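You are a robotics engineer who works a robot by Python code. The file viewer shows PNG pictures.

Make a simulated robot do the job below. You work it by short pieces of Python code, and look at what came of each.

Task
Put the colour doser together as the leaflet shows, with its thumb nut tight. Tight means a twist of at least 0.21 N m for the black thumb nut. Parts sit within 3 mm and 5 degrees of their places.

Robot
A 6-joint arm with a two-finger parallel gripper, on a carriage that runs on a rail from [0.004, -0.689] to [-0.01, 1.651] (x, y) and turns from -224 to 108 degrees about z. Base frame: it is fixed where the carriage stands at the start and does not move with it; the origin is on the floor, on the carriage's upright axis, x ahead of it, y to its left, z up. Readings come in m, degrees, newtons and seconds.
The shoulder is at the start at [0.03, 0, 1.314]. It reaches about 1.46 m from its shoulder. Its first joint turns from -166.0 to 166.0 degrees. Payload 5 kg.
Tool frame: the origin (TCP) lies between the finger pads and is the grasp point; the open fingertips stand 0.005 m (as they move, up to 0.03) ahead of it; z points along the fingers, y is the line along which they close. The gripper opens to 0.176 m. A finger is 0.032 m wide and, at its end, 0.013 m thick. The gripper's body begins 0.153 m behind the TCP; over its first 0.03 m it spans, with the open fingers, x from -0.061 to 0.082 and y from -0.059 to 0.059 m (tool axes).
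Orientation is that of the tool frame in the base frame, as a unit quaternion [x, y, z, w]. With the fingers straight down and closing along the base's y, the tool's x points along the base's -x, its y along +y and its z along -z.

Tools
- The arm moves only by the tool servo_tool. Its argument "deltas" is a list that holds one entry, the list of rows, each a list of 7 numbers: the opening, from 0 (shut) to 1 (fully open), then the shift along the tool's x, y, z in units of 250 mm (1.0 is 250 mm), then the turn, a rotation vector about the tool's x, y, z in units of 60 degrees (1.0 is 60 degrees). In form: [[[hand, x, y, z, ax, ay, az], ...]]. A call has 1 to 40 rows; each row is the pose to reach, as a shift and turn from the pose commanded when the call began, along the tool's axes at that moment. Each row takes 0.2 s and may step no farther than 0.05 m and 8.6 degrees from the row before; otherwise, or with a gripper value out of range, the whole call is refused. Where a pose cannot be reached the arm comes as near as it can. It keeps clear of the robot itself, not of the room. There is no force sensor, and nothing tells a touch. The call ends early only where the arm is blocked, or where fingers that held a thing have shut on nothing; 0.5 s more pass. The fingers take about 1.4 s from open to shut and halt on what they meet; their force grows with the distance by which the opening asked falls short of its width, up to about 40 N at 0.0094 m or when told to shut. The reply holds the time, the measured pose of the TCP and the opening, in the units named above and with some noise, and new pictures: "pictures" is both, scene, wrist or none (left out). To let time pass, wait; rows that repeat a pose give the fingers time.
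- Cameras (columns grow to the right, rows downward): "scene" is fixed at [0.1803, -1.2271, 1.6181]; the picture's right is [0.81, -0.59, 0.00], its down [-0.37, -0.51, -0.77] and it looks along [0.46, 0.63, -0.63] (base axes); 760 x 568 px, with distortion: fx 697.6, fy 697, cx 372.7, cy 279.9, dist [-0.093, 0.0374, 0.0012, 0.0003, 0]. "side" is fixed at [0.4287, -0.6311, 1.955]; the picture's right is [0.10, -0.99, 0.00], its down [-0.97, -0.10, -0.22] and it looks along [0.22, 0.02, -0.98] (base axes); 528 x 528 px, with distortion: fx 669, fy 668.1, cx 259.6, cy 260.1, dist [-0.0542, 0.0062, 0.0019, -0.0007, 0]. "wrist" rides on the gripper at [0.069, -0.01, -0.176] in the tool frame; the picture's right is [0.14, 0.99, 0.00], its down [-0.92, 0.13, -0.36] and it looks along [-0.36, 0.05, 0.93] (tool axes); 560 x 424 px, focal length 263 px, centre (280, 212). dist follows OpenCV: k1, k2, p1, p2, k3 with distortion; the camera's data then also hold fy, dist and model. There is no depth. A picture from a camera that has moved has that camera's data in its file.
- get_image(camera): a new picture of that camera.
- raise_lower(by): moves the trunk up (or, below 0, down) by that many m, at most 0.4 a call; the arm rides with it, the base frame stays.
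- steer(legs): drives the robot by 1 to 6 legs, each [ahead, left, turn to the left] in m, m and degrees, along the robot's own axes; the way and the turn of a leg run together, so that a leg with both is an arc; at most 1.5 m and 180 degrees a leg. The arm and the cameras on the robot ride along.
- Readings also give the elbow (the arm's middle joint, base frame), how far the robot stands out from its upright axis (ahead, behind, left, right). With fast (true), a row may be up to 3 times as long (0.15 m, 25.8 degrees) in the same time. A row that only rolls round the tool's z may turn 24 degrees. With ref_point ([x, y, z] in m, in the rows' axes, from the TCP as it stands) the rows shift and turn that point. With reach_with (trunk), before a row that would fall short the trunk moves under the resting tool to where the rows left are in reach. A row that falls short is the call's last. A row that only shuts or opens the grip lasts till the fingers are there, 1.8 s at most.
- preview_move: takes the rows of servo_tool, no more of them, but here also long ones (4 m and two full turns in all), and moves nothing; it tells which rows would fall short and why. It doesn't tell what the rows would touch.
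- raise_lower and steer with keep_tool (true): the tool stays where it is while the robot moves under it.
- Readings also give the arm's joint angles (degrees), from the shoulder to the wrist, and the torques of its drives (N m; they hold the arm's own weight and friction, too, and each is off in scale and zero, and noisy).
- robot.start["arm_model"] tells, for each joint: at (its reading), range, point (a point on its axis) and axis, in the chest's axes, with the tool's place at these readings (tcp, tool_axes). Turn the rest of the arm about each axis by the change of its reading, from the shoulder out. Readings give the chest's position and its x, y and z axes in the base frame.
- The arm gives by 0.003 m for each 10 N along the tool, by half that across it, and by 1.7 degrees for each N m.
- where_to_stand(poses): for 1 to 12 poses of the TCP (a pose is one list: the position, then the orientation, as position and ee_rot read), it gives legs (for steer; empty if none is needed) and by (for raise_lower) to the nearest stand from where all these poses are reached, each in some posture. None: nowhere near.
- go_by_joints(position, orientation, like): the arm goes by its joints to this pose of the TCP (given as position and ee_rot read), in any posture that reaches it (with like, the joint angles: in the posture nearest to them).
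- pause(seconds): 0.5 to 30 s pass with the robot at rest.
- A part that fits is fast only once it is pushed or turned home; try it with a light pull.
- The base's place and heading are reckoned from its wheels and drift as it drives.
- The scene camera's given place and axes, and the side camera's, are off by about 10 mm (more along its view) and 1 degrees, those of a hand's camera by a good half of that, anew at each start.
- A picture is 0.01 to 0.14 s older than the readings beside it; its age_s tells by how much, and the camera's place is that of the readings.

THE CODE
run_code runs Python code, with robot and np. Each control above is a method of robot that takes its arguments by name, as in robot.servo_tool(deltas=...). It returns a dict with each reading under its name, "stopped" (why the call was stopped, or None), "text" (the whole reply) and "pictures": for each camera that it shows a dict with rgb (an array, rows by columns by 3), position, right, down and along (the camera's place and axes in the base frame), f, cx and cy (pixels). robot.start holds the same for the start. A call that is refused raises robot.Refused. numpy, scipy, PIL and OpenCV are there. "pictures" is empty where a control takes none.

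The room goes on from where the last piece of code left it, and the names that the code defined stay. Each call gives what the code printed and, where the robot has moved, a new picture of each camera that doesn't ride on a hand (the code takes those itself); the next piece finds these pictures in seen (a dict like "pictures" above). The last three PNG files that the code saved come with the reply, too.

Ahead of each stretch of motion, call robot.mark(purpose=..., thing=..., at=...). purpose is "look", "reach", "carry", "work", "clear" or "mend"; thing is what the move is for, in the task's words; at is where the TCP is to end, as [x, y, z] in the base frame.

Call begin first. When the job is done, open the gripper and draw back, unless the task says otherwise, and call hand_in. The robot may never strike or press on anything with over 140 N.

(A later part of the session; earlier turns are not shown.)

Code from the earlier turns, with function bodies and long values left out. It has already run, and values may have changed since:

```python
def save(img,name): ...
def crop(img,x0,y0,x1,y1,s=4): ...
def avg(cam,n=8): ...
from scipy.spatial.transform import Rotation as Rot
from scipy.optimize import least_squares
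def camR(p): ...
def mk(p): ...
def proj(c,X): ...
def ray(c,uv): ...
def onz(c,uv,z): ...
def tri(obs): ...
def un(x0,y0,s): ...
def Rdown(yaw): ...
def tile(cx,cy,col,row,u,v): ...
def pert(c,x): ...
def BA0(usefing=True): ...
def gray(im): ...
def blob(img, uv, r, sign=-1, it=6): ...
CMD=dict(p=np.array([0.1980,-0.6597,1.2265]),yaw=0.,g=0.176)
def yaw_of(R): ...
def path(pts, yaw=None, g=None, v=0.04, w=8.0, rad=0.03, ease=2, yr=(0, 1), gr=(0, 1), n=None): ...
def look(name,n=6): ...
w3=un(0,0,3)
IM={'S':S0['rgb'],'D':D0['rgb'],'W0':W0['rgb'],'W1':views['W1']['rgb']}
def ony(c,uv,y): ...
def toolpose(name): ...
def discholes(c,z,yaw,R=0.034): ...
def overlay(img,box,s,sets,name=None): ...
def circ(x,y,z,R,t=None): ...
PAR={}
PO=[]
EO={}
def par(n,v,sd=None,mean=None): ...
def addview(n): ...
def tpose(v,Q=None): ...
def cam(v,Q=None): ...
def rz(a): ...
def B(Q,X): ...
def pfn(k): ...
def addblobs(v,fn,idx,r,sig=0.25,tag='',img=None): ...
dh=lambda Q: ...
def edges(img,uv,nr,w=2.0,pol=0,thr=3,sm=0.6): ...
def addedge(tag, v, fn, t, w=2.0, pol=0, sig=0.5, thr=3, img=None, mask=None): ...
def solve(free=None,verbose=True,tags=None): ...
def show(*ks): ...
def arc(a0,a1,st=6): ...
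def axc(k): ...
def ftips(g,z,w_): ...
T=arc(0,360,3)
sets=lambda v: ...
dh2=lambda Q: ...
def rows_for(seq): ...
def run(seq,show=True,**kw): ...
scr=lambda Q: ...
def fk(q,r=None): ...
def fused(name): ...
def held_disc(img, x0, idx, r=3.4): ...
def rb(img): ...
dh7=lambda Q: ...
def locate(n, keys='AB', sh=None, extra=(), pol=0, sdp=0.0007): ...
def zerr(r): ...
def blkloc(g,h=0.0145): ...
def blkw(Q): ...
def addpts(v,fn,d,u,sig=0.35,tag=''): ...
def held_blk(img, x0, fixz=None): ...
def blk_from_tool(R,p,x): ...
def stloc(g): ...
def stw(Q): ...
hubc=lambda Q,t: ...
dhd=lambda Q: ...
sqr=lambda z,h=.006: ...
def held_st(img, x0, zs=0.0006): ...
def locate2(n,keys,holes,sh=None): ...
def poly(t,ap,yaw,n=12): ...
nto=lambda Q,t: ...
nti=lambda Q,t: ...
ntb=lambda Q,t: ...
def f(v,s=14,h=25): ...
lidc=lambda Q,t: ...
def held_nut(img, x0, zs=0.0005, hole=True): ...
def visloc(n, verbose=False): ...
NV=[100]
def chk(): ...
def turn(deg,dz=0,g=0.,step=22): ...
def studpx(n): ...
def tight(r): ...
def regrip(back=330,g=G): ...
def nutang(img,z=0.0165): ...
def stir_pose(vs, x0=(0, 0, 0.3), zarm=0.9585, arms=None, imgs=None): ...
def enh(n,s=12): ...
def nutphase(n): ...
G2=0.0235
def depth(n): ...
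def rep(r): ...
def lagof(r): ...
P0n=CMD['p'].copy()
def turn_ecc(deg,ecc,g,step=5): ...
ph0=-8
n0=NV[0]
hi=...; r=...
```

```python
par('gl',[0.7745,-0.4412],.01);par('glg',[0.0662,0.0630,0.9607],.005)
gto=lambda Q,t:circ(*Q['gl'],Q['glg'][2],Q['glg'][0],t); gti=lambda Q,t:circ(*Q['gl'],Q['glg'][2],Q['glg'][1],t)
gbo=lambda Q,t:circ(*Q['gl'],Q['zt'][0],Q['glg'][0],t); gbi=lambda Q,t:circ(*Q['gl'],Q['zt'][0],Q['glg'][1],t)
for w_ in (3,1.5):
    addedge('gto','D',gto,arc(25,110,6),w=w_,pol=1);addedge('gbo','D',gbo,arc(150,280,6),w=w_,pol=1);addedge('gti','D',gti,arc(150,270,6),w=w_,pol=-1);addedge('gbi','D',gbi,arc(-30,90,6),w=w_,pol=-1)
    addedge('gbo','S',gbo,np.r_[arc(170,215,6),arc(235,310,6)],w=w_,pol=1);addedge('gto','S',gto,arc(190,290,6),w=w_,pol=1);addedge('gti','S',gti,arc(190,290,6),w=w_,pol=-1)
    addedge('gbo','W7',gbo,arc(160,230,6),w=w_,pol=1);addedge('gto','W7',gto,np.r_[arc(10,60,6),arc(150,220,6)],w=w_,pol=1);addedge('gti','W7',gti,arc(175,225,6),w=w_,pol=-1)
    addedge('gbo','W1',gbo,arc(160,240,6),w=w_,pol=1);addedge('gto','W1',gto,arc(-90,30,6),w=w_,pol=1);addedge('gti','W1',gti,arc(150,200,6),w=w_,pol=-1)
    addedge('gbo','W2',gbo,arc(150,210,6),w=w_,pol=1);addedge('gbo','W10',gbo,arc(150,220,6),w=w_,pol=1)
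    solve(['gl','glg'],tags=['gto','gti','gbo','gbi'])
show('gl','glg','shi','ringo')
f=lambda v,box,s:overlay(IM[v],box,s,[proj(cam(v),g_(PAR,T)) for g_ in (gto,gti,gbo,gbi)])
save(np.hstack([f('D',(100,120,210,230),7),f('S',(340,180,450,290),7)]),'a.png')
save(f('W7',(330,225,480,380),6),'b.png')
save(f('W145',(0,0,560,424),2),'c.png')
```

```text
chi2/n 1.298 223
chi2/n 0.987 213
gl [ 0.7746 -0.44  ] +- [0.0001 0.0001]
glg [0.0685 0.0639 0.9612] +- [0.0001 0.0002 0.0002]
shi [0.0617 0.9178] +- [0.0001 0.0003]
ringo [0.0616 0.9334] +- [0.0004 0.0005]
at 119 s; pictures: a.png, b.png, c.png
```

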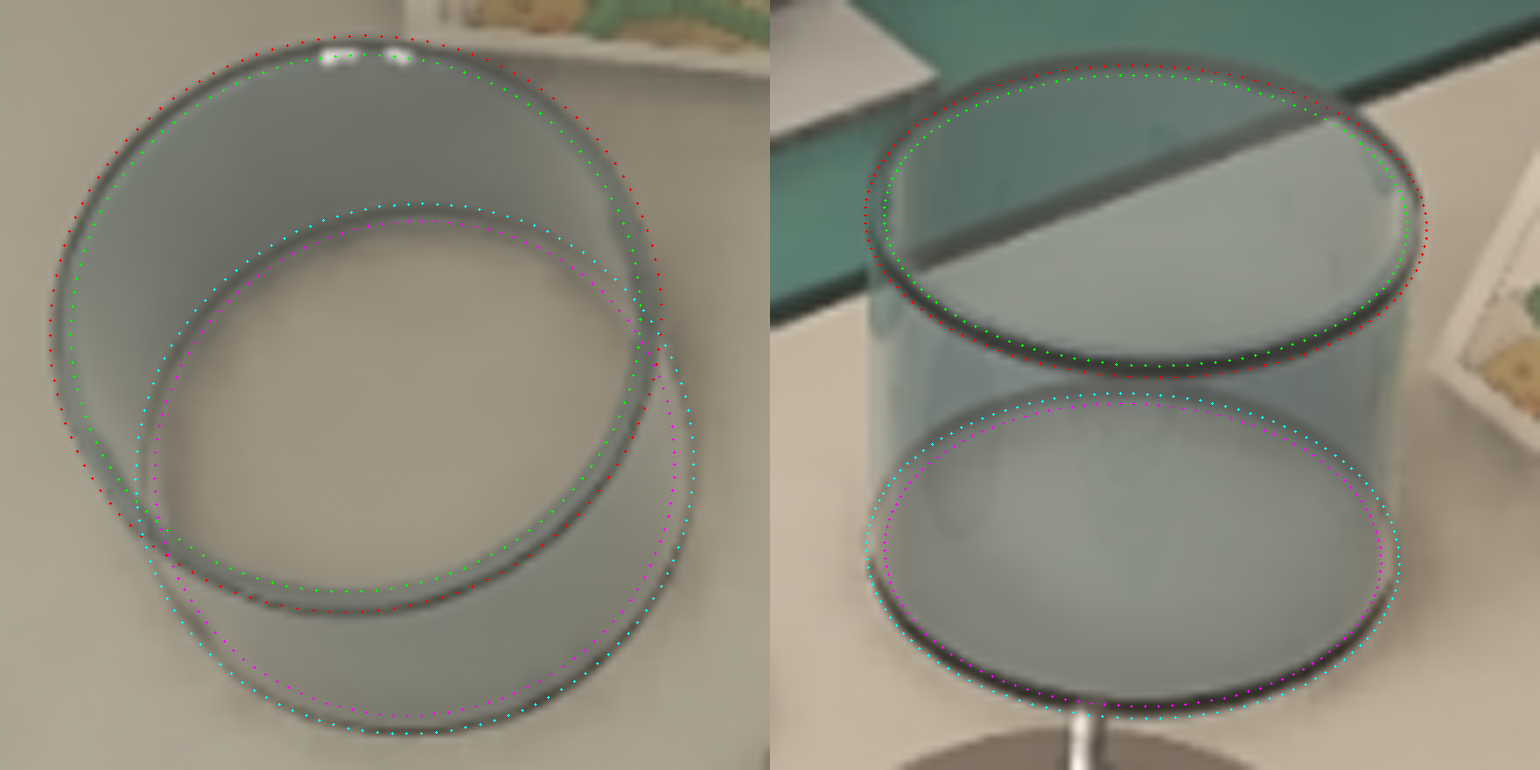

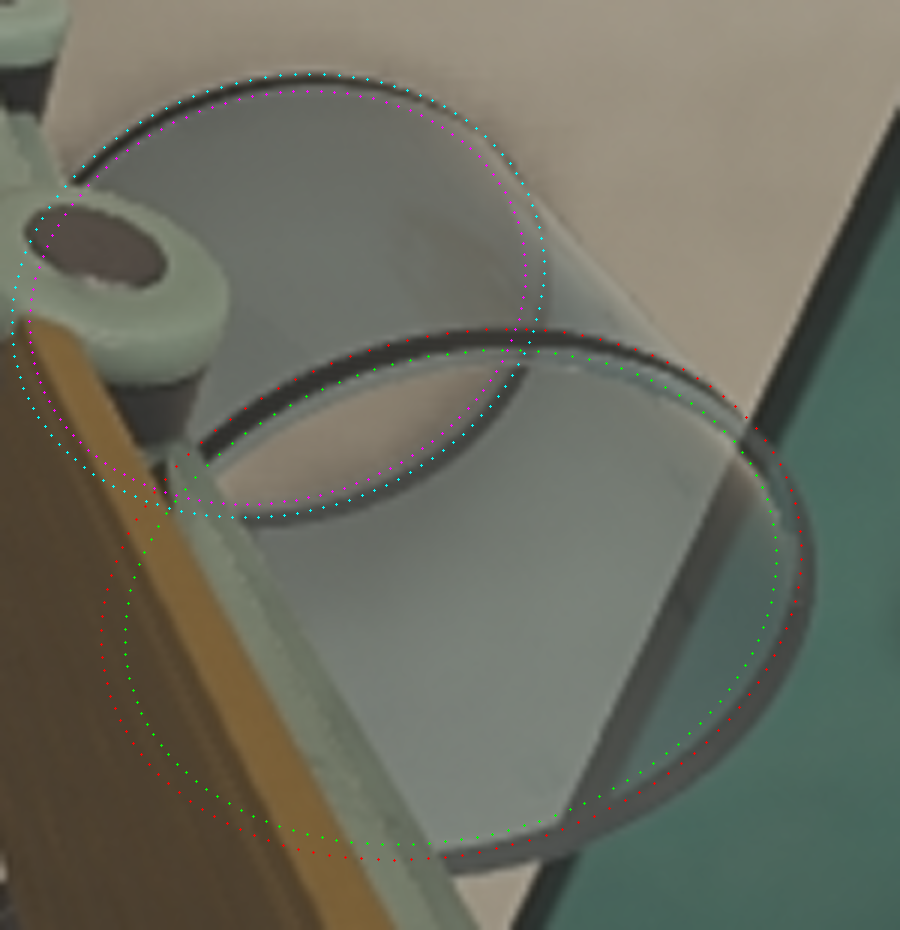

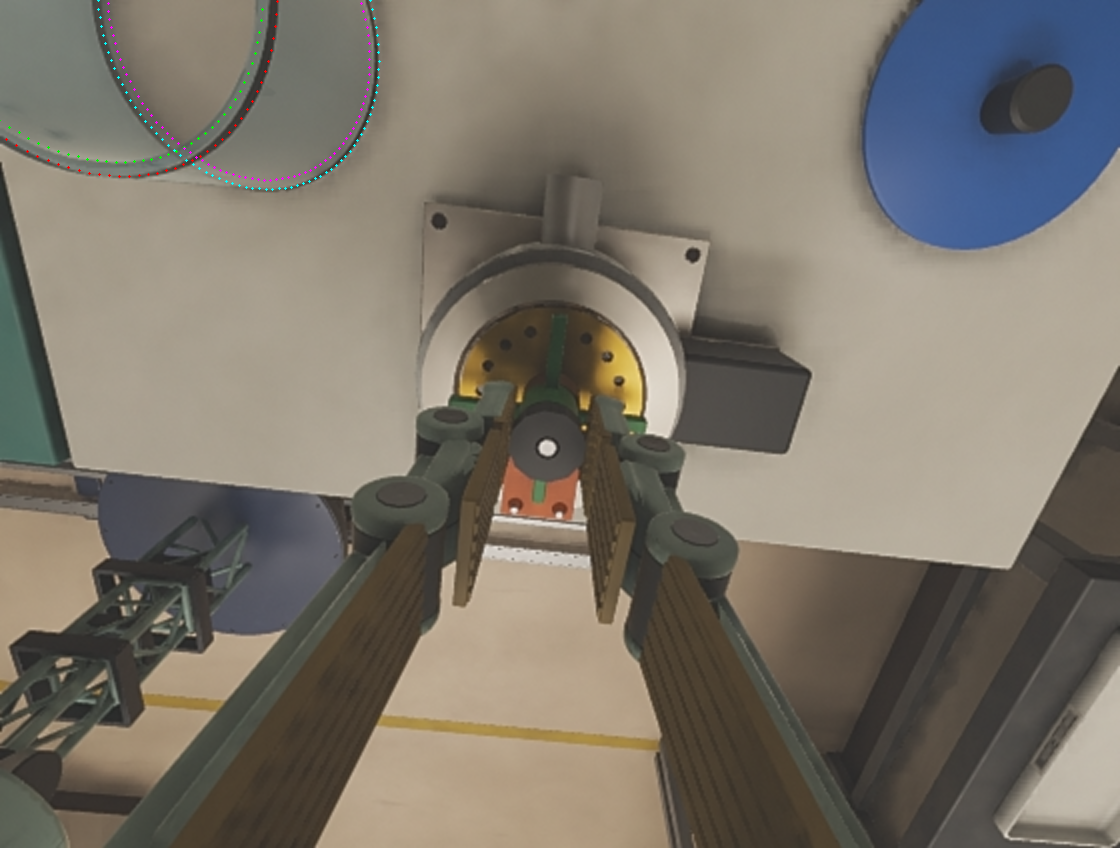

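```python
for k in [k for k in EO if k[0] in('gto','gti','gbo','gbi')]: del EO[k]
PAR['glg'][2]=0.9655
def azto(v,c): d=cam(v)['t'][:2]-c; return np.degrees(np.arctan2(d[1],d[0]))
for w_ in (2,1.3):
    for v in ('D','S','W1','W7','W0'):
        a_=azto(v,PAR['gl']); addedge('gto',v,gto,arc(a_+130,a_+231,6),w=w_,pol=0)
    for v in ('D','S','W1','W7','W0','W10','W145'):
        a_=azto(v,PAR['gl']); addedge('gbo',v,gbo,arc(a_-50,a_+(50 if v in('D','S','W0') else 10),6),w=w_,pol=1)
    addedge('gbo','W2',gbo,arc(150,210,6),w=w_,pol=1)
    solve(['gl','glg'],tags=['gto','gbo'])
show('gl','glg'); gl=PAR['gl'].copy()
robot.mark(purpose='clear',thing='black thumb nut',at=[float(CMD['p'][0]),float(CMD['p'][1]),1.05])
r=run([(CMD['p'].copy(),CMD['yaw'],0.06)])
robot.mark(purpose='reach',thing='clear hopper tube',at=[float(gl[0]),float(gl[1]),0.95])
if r['grip_width']>0.05:
    p=CMD['p']
    r=run(path([[p[0],p[1],1.06],[gl[0],gl[1],1.05],[gl[0],gl[1],0.995]],yaw=-180,g=0.176,rad=0.035,v=0.035,gr=(0,0.75)))
    im=look('W40');addview('W40');c_=cam('W40')
    overlay(im,(0,0,560,424),3,[proj(c_,g_(PAR,T)) for g_ in (gto,gbo)]+[proj(c_,scr(PAR))],'a.png')
    S40=avg('scene',12);IM['S40']=S40['rgb'];D40=avg('side',8);IM['D40']=D40['rgb']
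    save(np.hstack([crop(S40['rgb'],330,265,440,365,7),crop(D40['rgb'],200,220,310,320,7)]),'b.png')
```

```text
chi2/n 0.606 164
chi2/n 0.48 168
gl [ 0.7732 -0.4413] +- [0.0002 0.0002]
glg [0.0669 0.063  0.9683] +- [0.0002 0.005  0.0003]
t 119.6 stopped None cmd [ 0.6344 -0.6144  1.0074] -182.0 err mm [-0.2 -1.1 -0.6] yaw 178.05 z [-0.    -0.002] grip 0.0606
   q [45.3, 51.6, 0.0, 90.4, -0.3, 38.0, 136.7] tau [0.24, -77.37, -0.05, -14.85, 0.21, 0.1, -0.43]
t 122.3 stopped None cmd [ 0.7732 -0.4413  0.995 ] -180.0 err mm [-0.2  1.3 -0.9] yaw 179.89 z [-0.004 -0.002] grip 0.1758
   q [30.5, 52.5, 0.0, 90.0, -0.3, 37.5, 149.8] tau [0.4, -79.32, -0.07, -14.41, 0.28, 0.11, -0.47]
W40 tcp from camera data - cmd (mm) [ 1.77 -1.39 -1.16] yaw 179.78 [-0.0003 -0.0022]
at 122 s; pictures: scene, side, a.png, b.png
```

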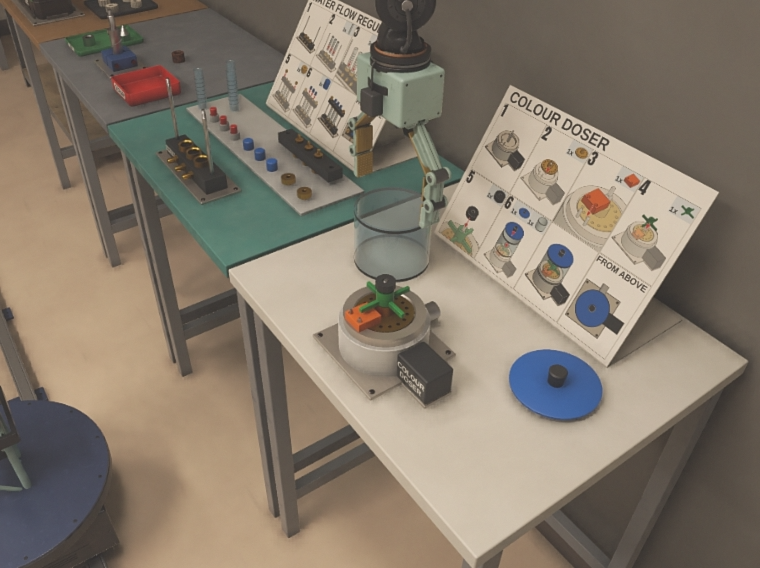

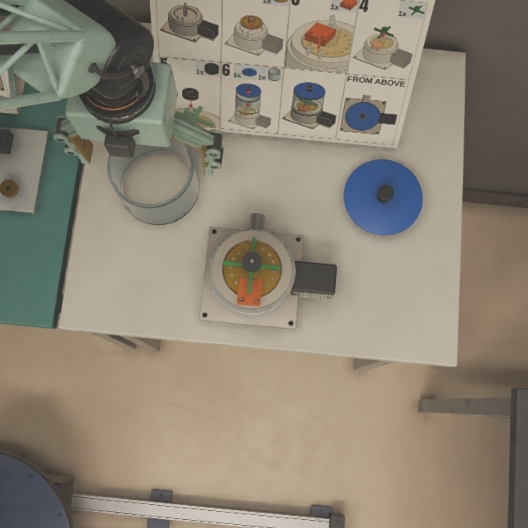

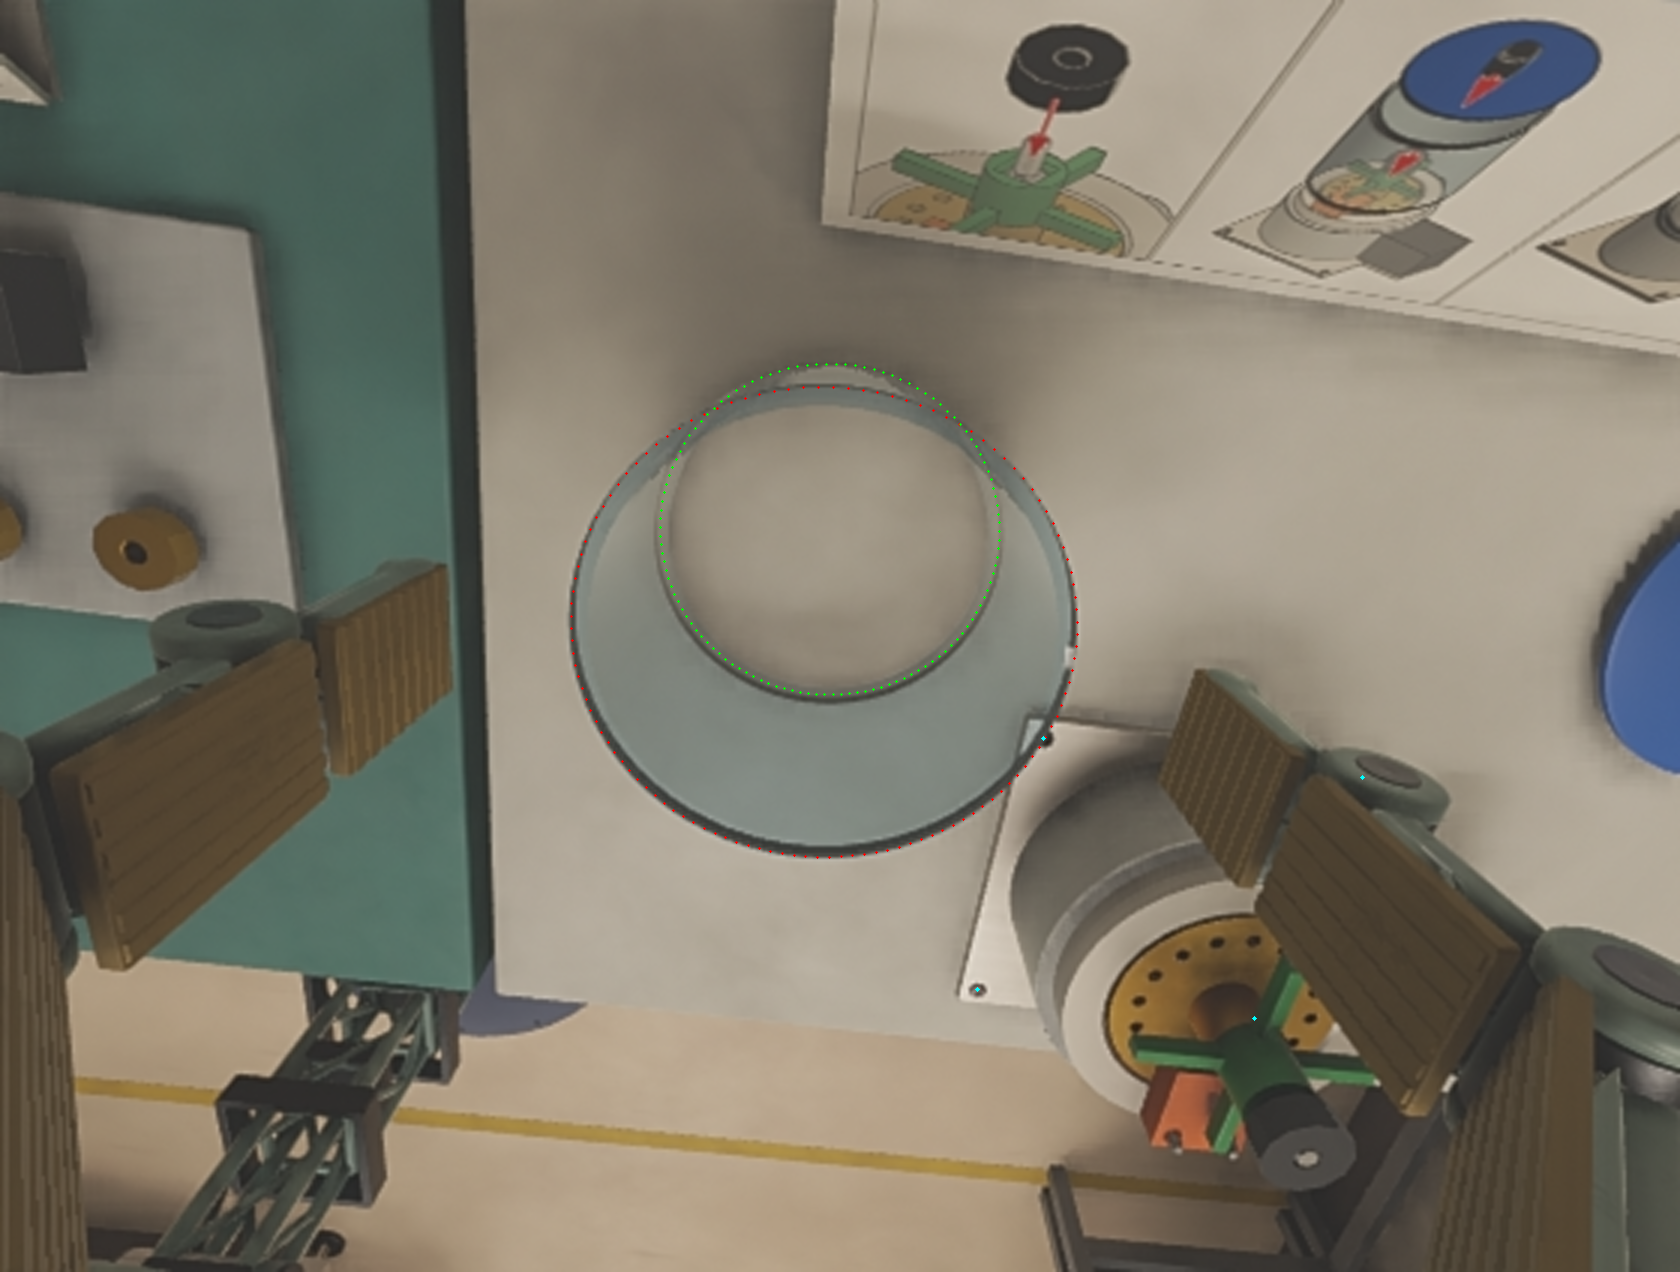

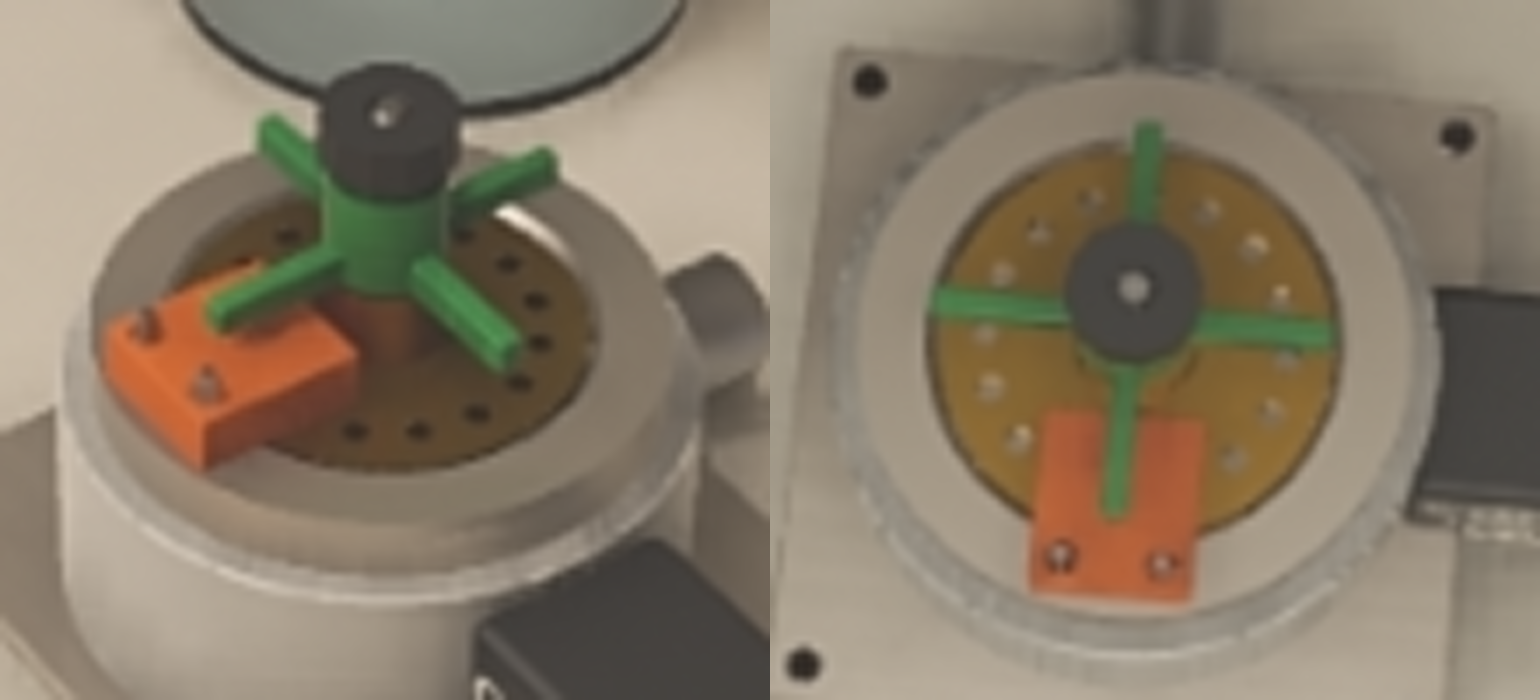

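```python
PO.append(('W40',pfn('A'),np.atleast_2d(w3(977,989)),.35,'w40'));PO.append(('W40',pfn('n1'),np.atleast_2d(w3(134,552)),.5,'w40'));PO.append(('W40',pfn('T1'),np.atleast_2d(w3(497,992)),.8,'w40'))
addblobs('W40',dhd,[1,2,3,4,5],2.2,tag='w40',sig=.4)
addedge('gto','W40',gto,np.r_[arc(60,225,5),arc(255,300,5)],w=1.5,pol=1);addedge('gbo','W40',gbo,arc(-25,30,5),w=1.5,pol=0)
solve(['gl','glg','vW40'],tags=['gto','gbo','w40']);show('gl','glg');R,p=tpose('W40');print(p-CMD['p'],R[:2,2]);gl=PAR['gl'].copy()
HG=PAR['glg'][2]-PAR['zt'][0]
def held_gl(img,x0,zs=.0005,skip=True):
    # tube in the tool frame: centre of its top rim, and its lean about the closing line
    c=cam('T');Rg=PAR['glg'][0];x=np.array(x0,float);t1=np.r_[arc(48,66,3),arc(112,250,4),arc(296,314,3)];t2=arc(-24,25,3)
    def tf(x,L): return L@Rot.from_rotvec([0,x[3],0]).as_matrix().T+x[:3]
    def curves(x,dt=0): return tf(x,np.vstack([circ(0,0,0,Rg,t1-dt),circ(0,0,HG,Rg,t2-dt)]))
    for it in range(4):
        uv=proj(c,curves(x));tg=proj(c,curves(x,1e-3))-uv;tg/=np.linalg.norm(tg,axis=1)[:,None];nr=np.c_[-tg[:,1],tg[:,0]]
        o,ok=edges(img,uv,nr,2.5 if it<2 else 1.5,pol=1,thr=2)
        if skip: ok[len(t1):]=False
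        q=least_squares(lambda x:np.r_[((proj(c,curves(x))-o)*nr).sum(1)[ok]/.3,(x[2]-x0[2])/zs,x[3]/.002],x,loss='soft_l1',x_scale='jac');x=q.x
    return x,(ok.sum(),round(float(np.std(q.fun)*.3),2)),proj(c,curves(x))
tgt=np.r_[gl-(p-CMD['p'])[:2]*.5,0.954]
r=run(path([tgt],g=0.155,v=0.016,gr=(0.3,1)))
im=look('W41'); xg,e,uv=held_gl(im,[0,0,0.9532-PAR['glg'][2],0]);print(xg,e)
if not r['stopped'] and np.abs(xg[:2]).max()<0.0025 and e[0]>30:
    GG=0.1265
    r=run([(tgt,CMD['yaw'],GG)])
    im=look('W42'); xg,e,uv=held_gl(im,xg);print(xg,e)
overlay(im,(150,100,400,340),5,[uv],'a.png');
S42=avg('scene',8);save(crop(S42['rgb'],330,150,460,295,6),'b.png')
```

```text
chi2/n 0.48 241
gl [ 0.7732 -0.4412] +- [0.0001 0.0001]
glg [0.0669 0.063  0.9682] +- [0.0001 0.005  0.0002]
[ 0.0013  0.0001 -0.0004] [-0.0005 -0.0014]
t 123.5 stopped None cmd [ 0.7726 -0.4412  0.954 ] -180.0 err mm [-0.8 -0.1  0.8] yaw 179.89 z [-0.006  0.   ] grip 0.1553
   q [30.6, 55.2, 0.0, 90.0, -0.3, 35.0, 149.7] tau [-0.18, -78.96, -0.32, -13.62, 0.14, 0.03, -0.43]
W41 tcp from camera data - cmd (mm) [-0.03 -0.78 -0.29] yaw 179.77 [-0.0059  0.0001]
[ 0.001  -0.0003 -0.0145  0.0005] (np.int64(47), 0.27)
t 124.2 stopped None cmd [ 0.7726 -0.4412  0.954 ] -180.0 err mm [-1.8  1.4 -1.2] yaw 179.89 z [-0.006  0.   ] grip 0.1343
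   q [30.6, 55.3, 0.0, 90.0, -0.2, 35.0, 149.7] tau [-0.09, -79.4, -0.57, -14.24, 0.16, 0.09, -0.52]
W42 tcp from camera data - cmd (mm) [-0.6  -1.24 -0.17] yaw 179.8 [-0.0034  0.0011]
[ 0.0011 -0.0001 -0.0151 -0.    ] (np.int64(47), 0.25)
at 124 s; pictures: scene, side, a.png, b.png
```

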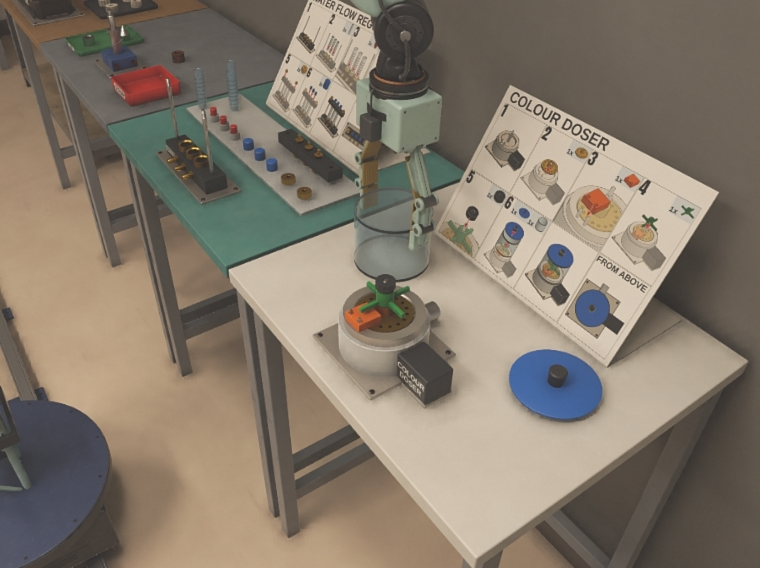

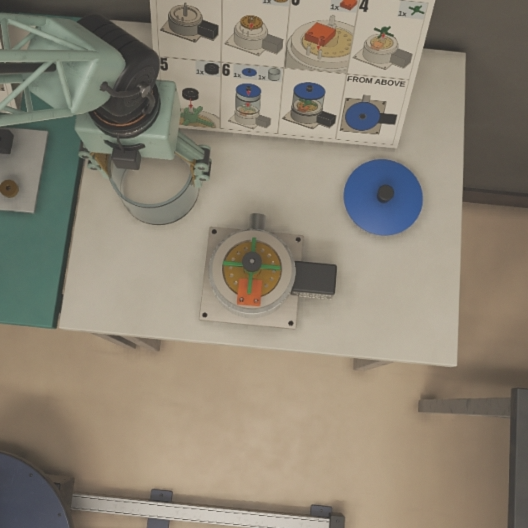

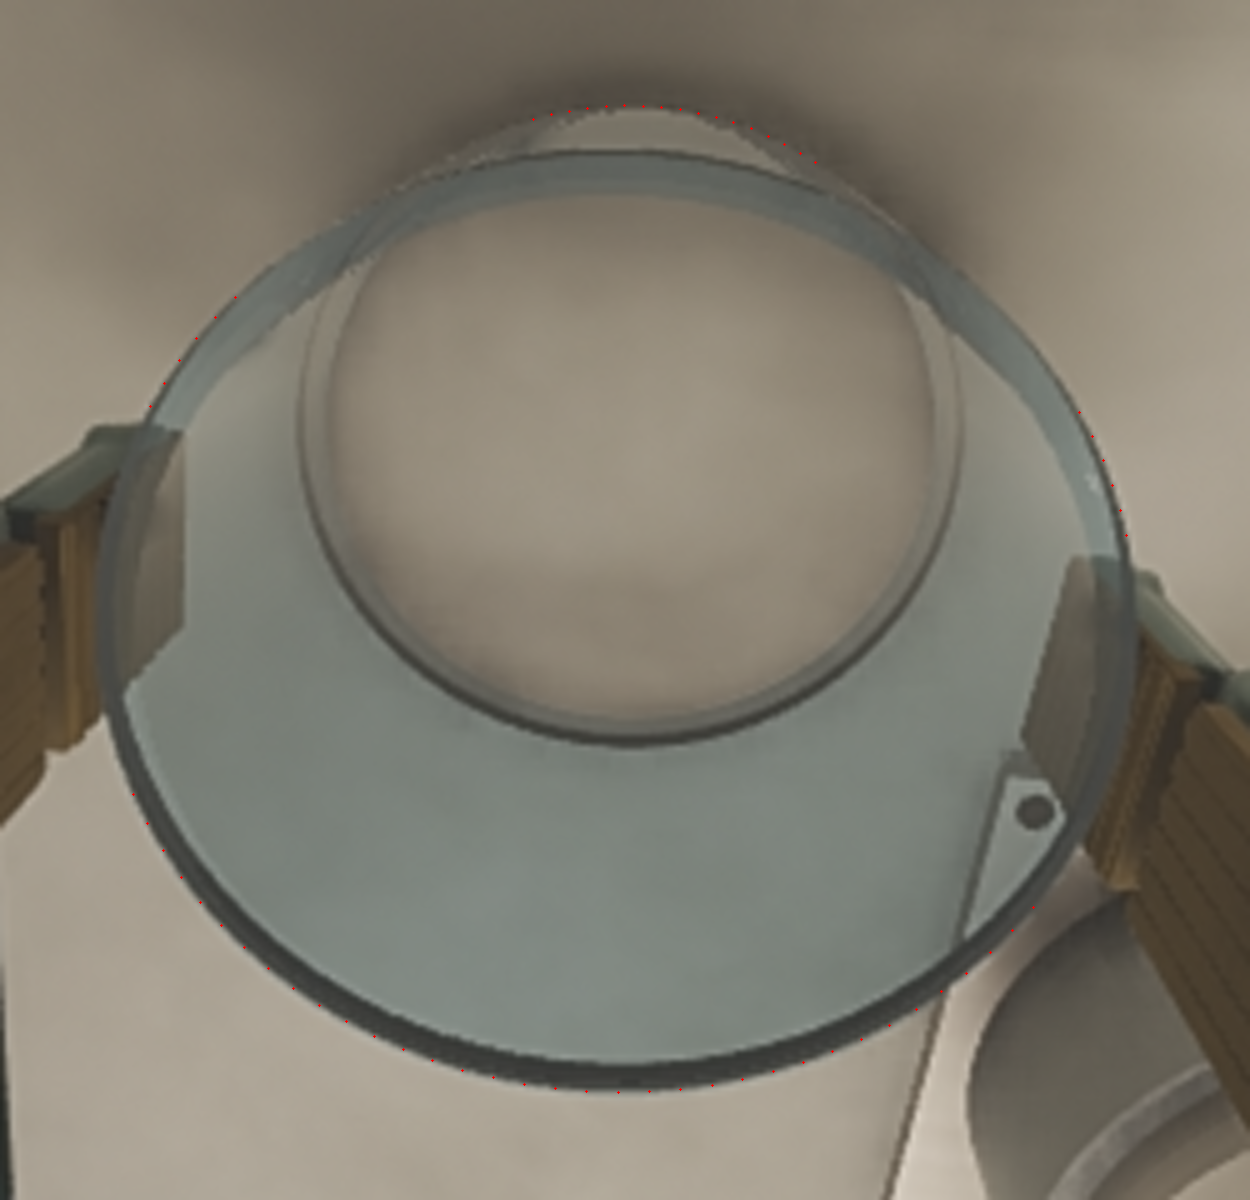

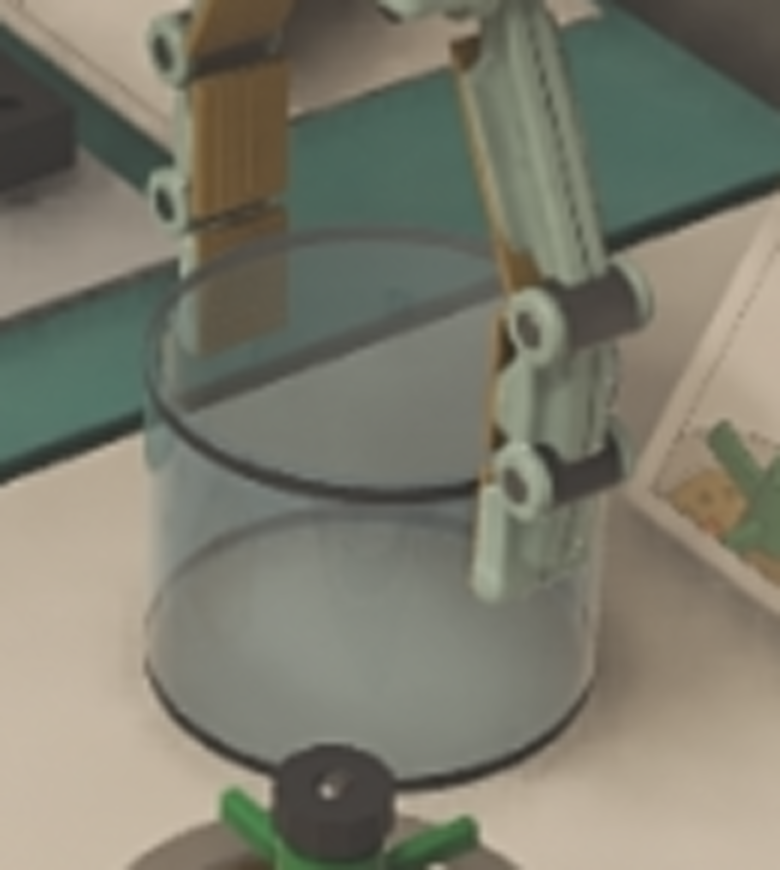

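```python
ax=PAR['ax'].copy(); t_=np.r_[ax,0]-Rdown(-180)@[0.0015,0,0]+[-0.0002,0.0004,0]
robot.mark(purpose='carry',thing='clear hopper tube',at=[float(t_[0]),float(t_[1]),1.013])
p=CMD['p']
r=run(path([[p[0],p[1],1.05],[p[0]-.04,p[1]-.05,1.125],[t_[0],t_[1],1.125],[t_[0],t_[1],1.05]],v=0.032,rad=0.03,ease=3)); print(zerr(r))
im=look('W43'); R,p=locate('W43','CD')
xg2,e,uv=held_gl(im,xg,zs=.002);print(xg2,e)
c_=cam('W43')
overlay(im,(150,90,400,340),5,[uv,proj(c_,scr(PAR)),proj(c_,dhd(PAR)),proj(c_,axc('ringo')(PAR,T))],'a.png');
S43=avg('scene',12);IM['S43']=S43['rgb']
gb=p+R@[xg[0]+.0005,xg[1],xg[2]+HG];gt=p+R@xg[:3];print('bottom - axis',gb-np.r_[ax,0],'top',gt-np.r_[ax,0])
overlay(S43['rgb'],(320,200,450,370),7,[proj(cam('S'),circ(*gb,.0669)),proj(cam('S'),circ(*gt,.0669))],'b.png');
```

```text
t 127.8 stopped None cmd [ 0.6305 -0.6148  1.05  ] -180.0 err mm [ 0.9  1.2 -1.6] yaw 179.89 z [-0.006  0.   ] grip 0.1343
   q [45.5, 48.8, 0.0, 90.3, -0.3, 41.1, 134.9] tau [0.03, -79.95, -0.44, -16.33, 0.1, 0.1, -0.45]
-0.8480725060098226
W43 tcp from camera data - cmd (mm) [ 1.46 -0.73 -0.81] yaw 179.82 [-0.004  -0.0012]
W43 tcp [ 0.6322 -0.6149  1.0492] - cmd mm [ 1.65 -0.15 -0.83] yaw 179.8 [-0.0046 -0.0009]
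[ 0.0012 -0.0001 -0.0152  0.    ] (np.int64(41), 0.13)
bottom - axis [0.0011 0.0003 0.9539] top [0.0011 0.0004 1.0642]
at 128 s; pictures: scene, side, a.png, b.png
```

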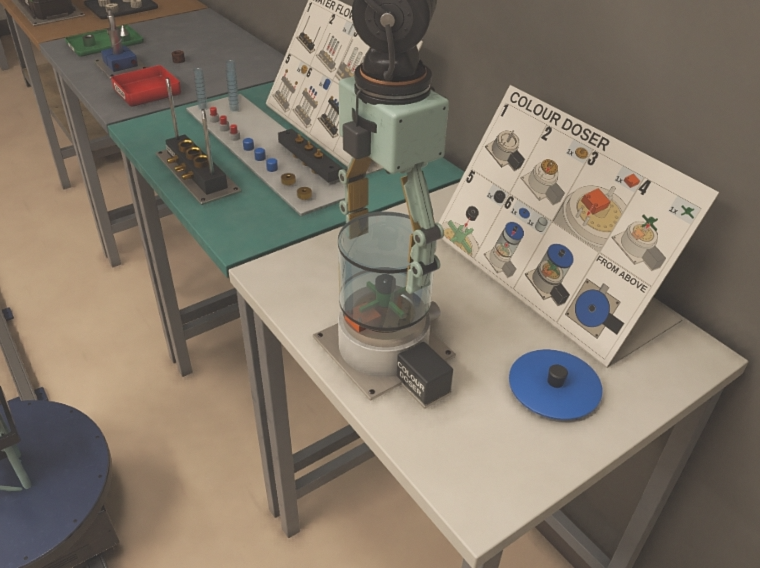

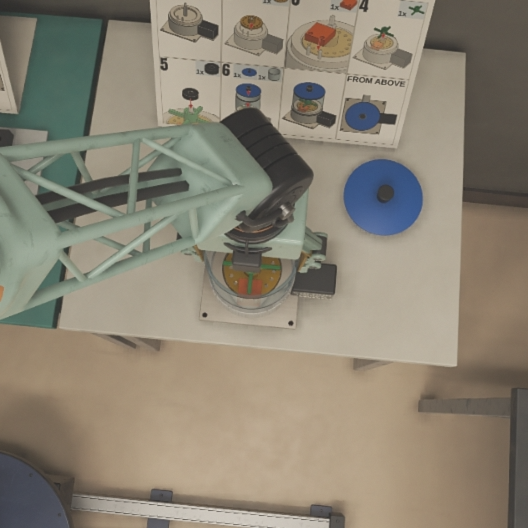

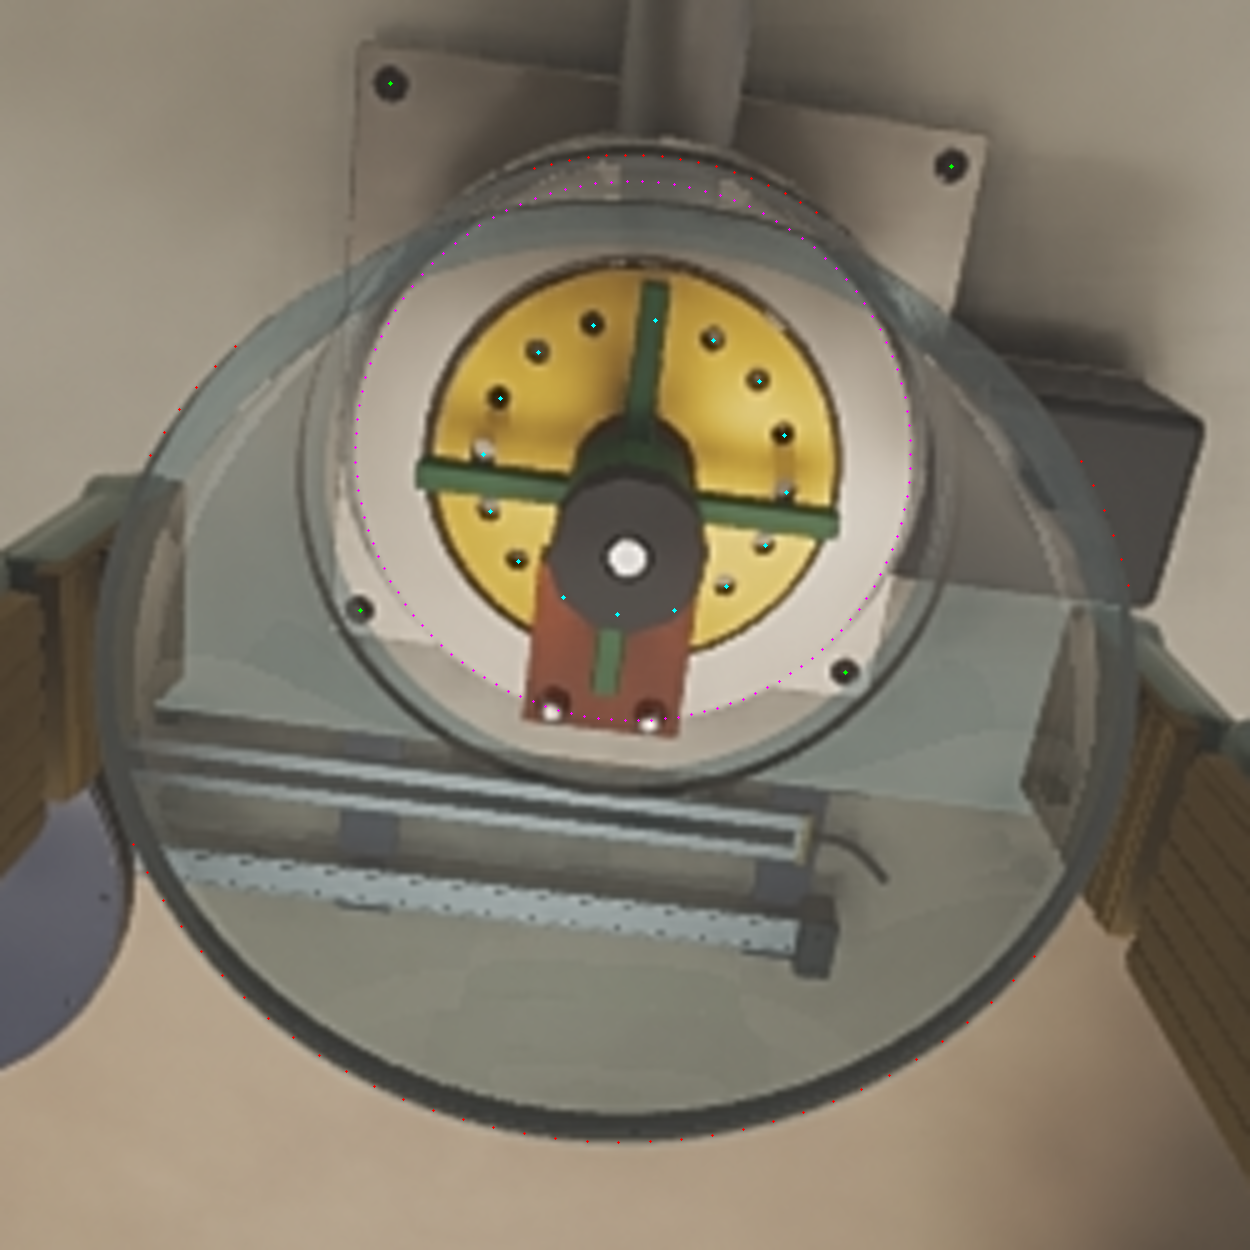

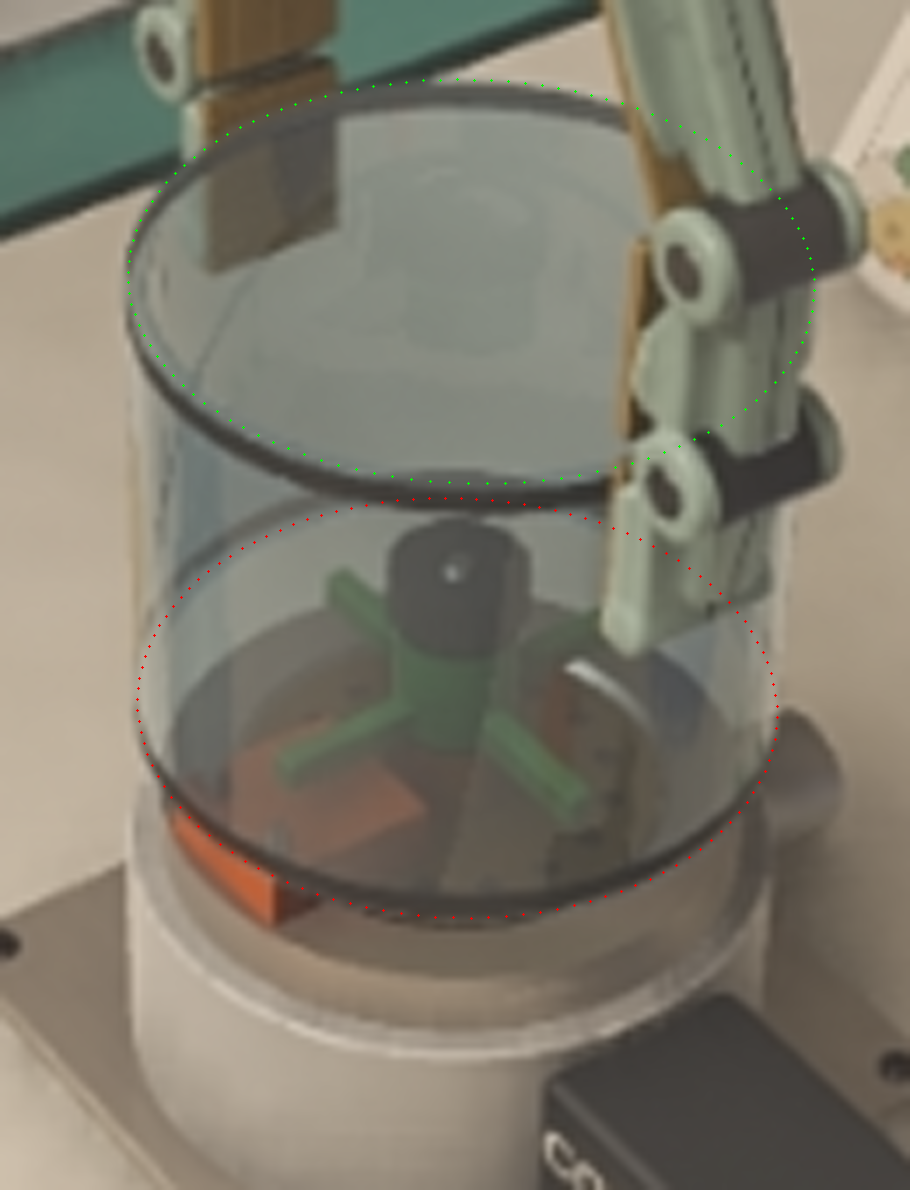

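```python
R,p=locate2('W43','ABCD',[13,14,15,1,2,3,6])
gb=p+R@[xg[0]+.0005,xg[1],xg[2]+HG];off=(gb[:2]-ax);print(off)
xy=CMD['p'][:2]-off+[-0.0002,0]
r=run([(np.r_[xy,z],-180,GG) for z in (1.048,1.044,1.039,1.035,1.0325)]); print(zerr(r))
im=look('W44'); R,p=locate2('W44','CD',[13,14,15,1,2,3,6]); xg2,e,uv=held_gl(im,xg,zs=.002);print(xg2,e)
gb=p+R@[xg[0]+.0005,xg[1],xg[2]+HG];off=(gb[:2]-ax);print(off,gb[2])
if zerr(r)<1.0 and not r['stopped'] and np.abs(off).max()<0.002 and abs(xg2[0]-xg[0])<.0007:
    xy=xy-off*0.8
    r=run([(np.r_[xy,z],-180,GG) for z in (1.031,1.028,1.025)]); print(zerr(r))
    if zerr(r)<1.0 and not r['stopped']:
        r=run(path([[*xy,1.0105]],v=0.006)); print(zerr(r))
    im=look('W45'); xg2,e,uv=held_gl(im,xg,zs=.002);print(xg2,e)
overlay(im,(150,90,400,340),4,[uv],'a.png');
S45=avg('scene',12);overlay(S45['rgb'],(320,210,450,380),6,[proj(cam('S'),circ(*ax,PAR['shi'][1],.0669))],'b.png');
```

```text
W43 tcp [ 0.6322 -0.6149  1.0495] - cmd mm [ 1.65 -0.18 -0.47] yaw 179.82 [-0.0049 -0.0006]
7
chi2/n 0.402 28
W43 tcp [ 0.632  -0.6153  1.0495] - cmd mm [ 1.5  -0.49 -0.48] yaw 179.83 [-0.0045  0.0002]
[0.001  0.0001]
t 129.3 stopped None cmd [ 0.6293 -0.6148  1.0325] -180.0 err mm [ 1.1  0.  -2. ] yaw 179.89 z [-0.006  0.   ] grip 0.1343
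   q [45.6, 49.9, 0.0, 90.6, -0.3, 39.7, 134.8] tau [0.01, -79.68, 0.03, -16.21, 0.27, 0.21, -0.56]
-1.4895571747925995
W44 tcp from camera data - cmd (mm) [ 1.01 -2.42 -1.71] yaw 179.81 [-0.0029  0.0008]
W44 tcp [ 0.6305 -0.6151  1.0309] - cmd mm [ 1.11 -0.3  -1.58] yaw 179.81 [-0.0045  0.0007]
7
chi2/n 0.23 24
W44 tcp [ 0.6302 -0.6152  1.0312] - cmd mm [ 0.81 -0.41 -1.27] yaw 179.84 [-0.0039  0.0009]
[ 0.0012 -0.0001 -0.0152  0.0002] (np.int64(40), 0.08)
[-0.0008  0.0001] 0.9359807646660184
t 130.2 stopped None cmd [ 0.63   -0.6149  1.025 ] -180.0 err mm [ 1.  -0.4 -0.7] yaw 179.89 z [-0.006  0.   ] grip 0.1343
   q [45.5, 50.4, 0.0, 90.5, -0.3, 39.3, 134.8] tau [-0.08, -80.49, -0.17, -15.44, 0.26, 0.05, -0.51]
-0.5528792425755213
t 131.2 stopped None cmd [ 0.63   -0.6149  1.0105] -180.0 err mm [ 0.4 -0.6  2.6] yaw 179.89 z [-0.004  0.   ] grip 0.1343
   q [45.6, 51.1, 0.0, 90.6, -0.3, 38.5, 134.8] tau [-1.31, -73.43, -0.26, -12.51, -0.18, -0.16, -0.59]
2.9019445202078664
W45 tcp from camera data - cmd (mm) [ 1.52 -1.63  3.13] yaw 179.73 [-0.0018  0.0001]
[ 0.0011 -0.0001 -0.0152  0.0002] (np.int64(40), 0.06)
at 131 s; pictures: scene, side, a.png, b.png
```

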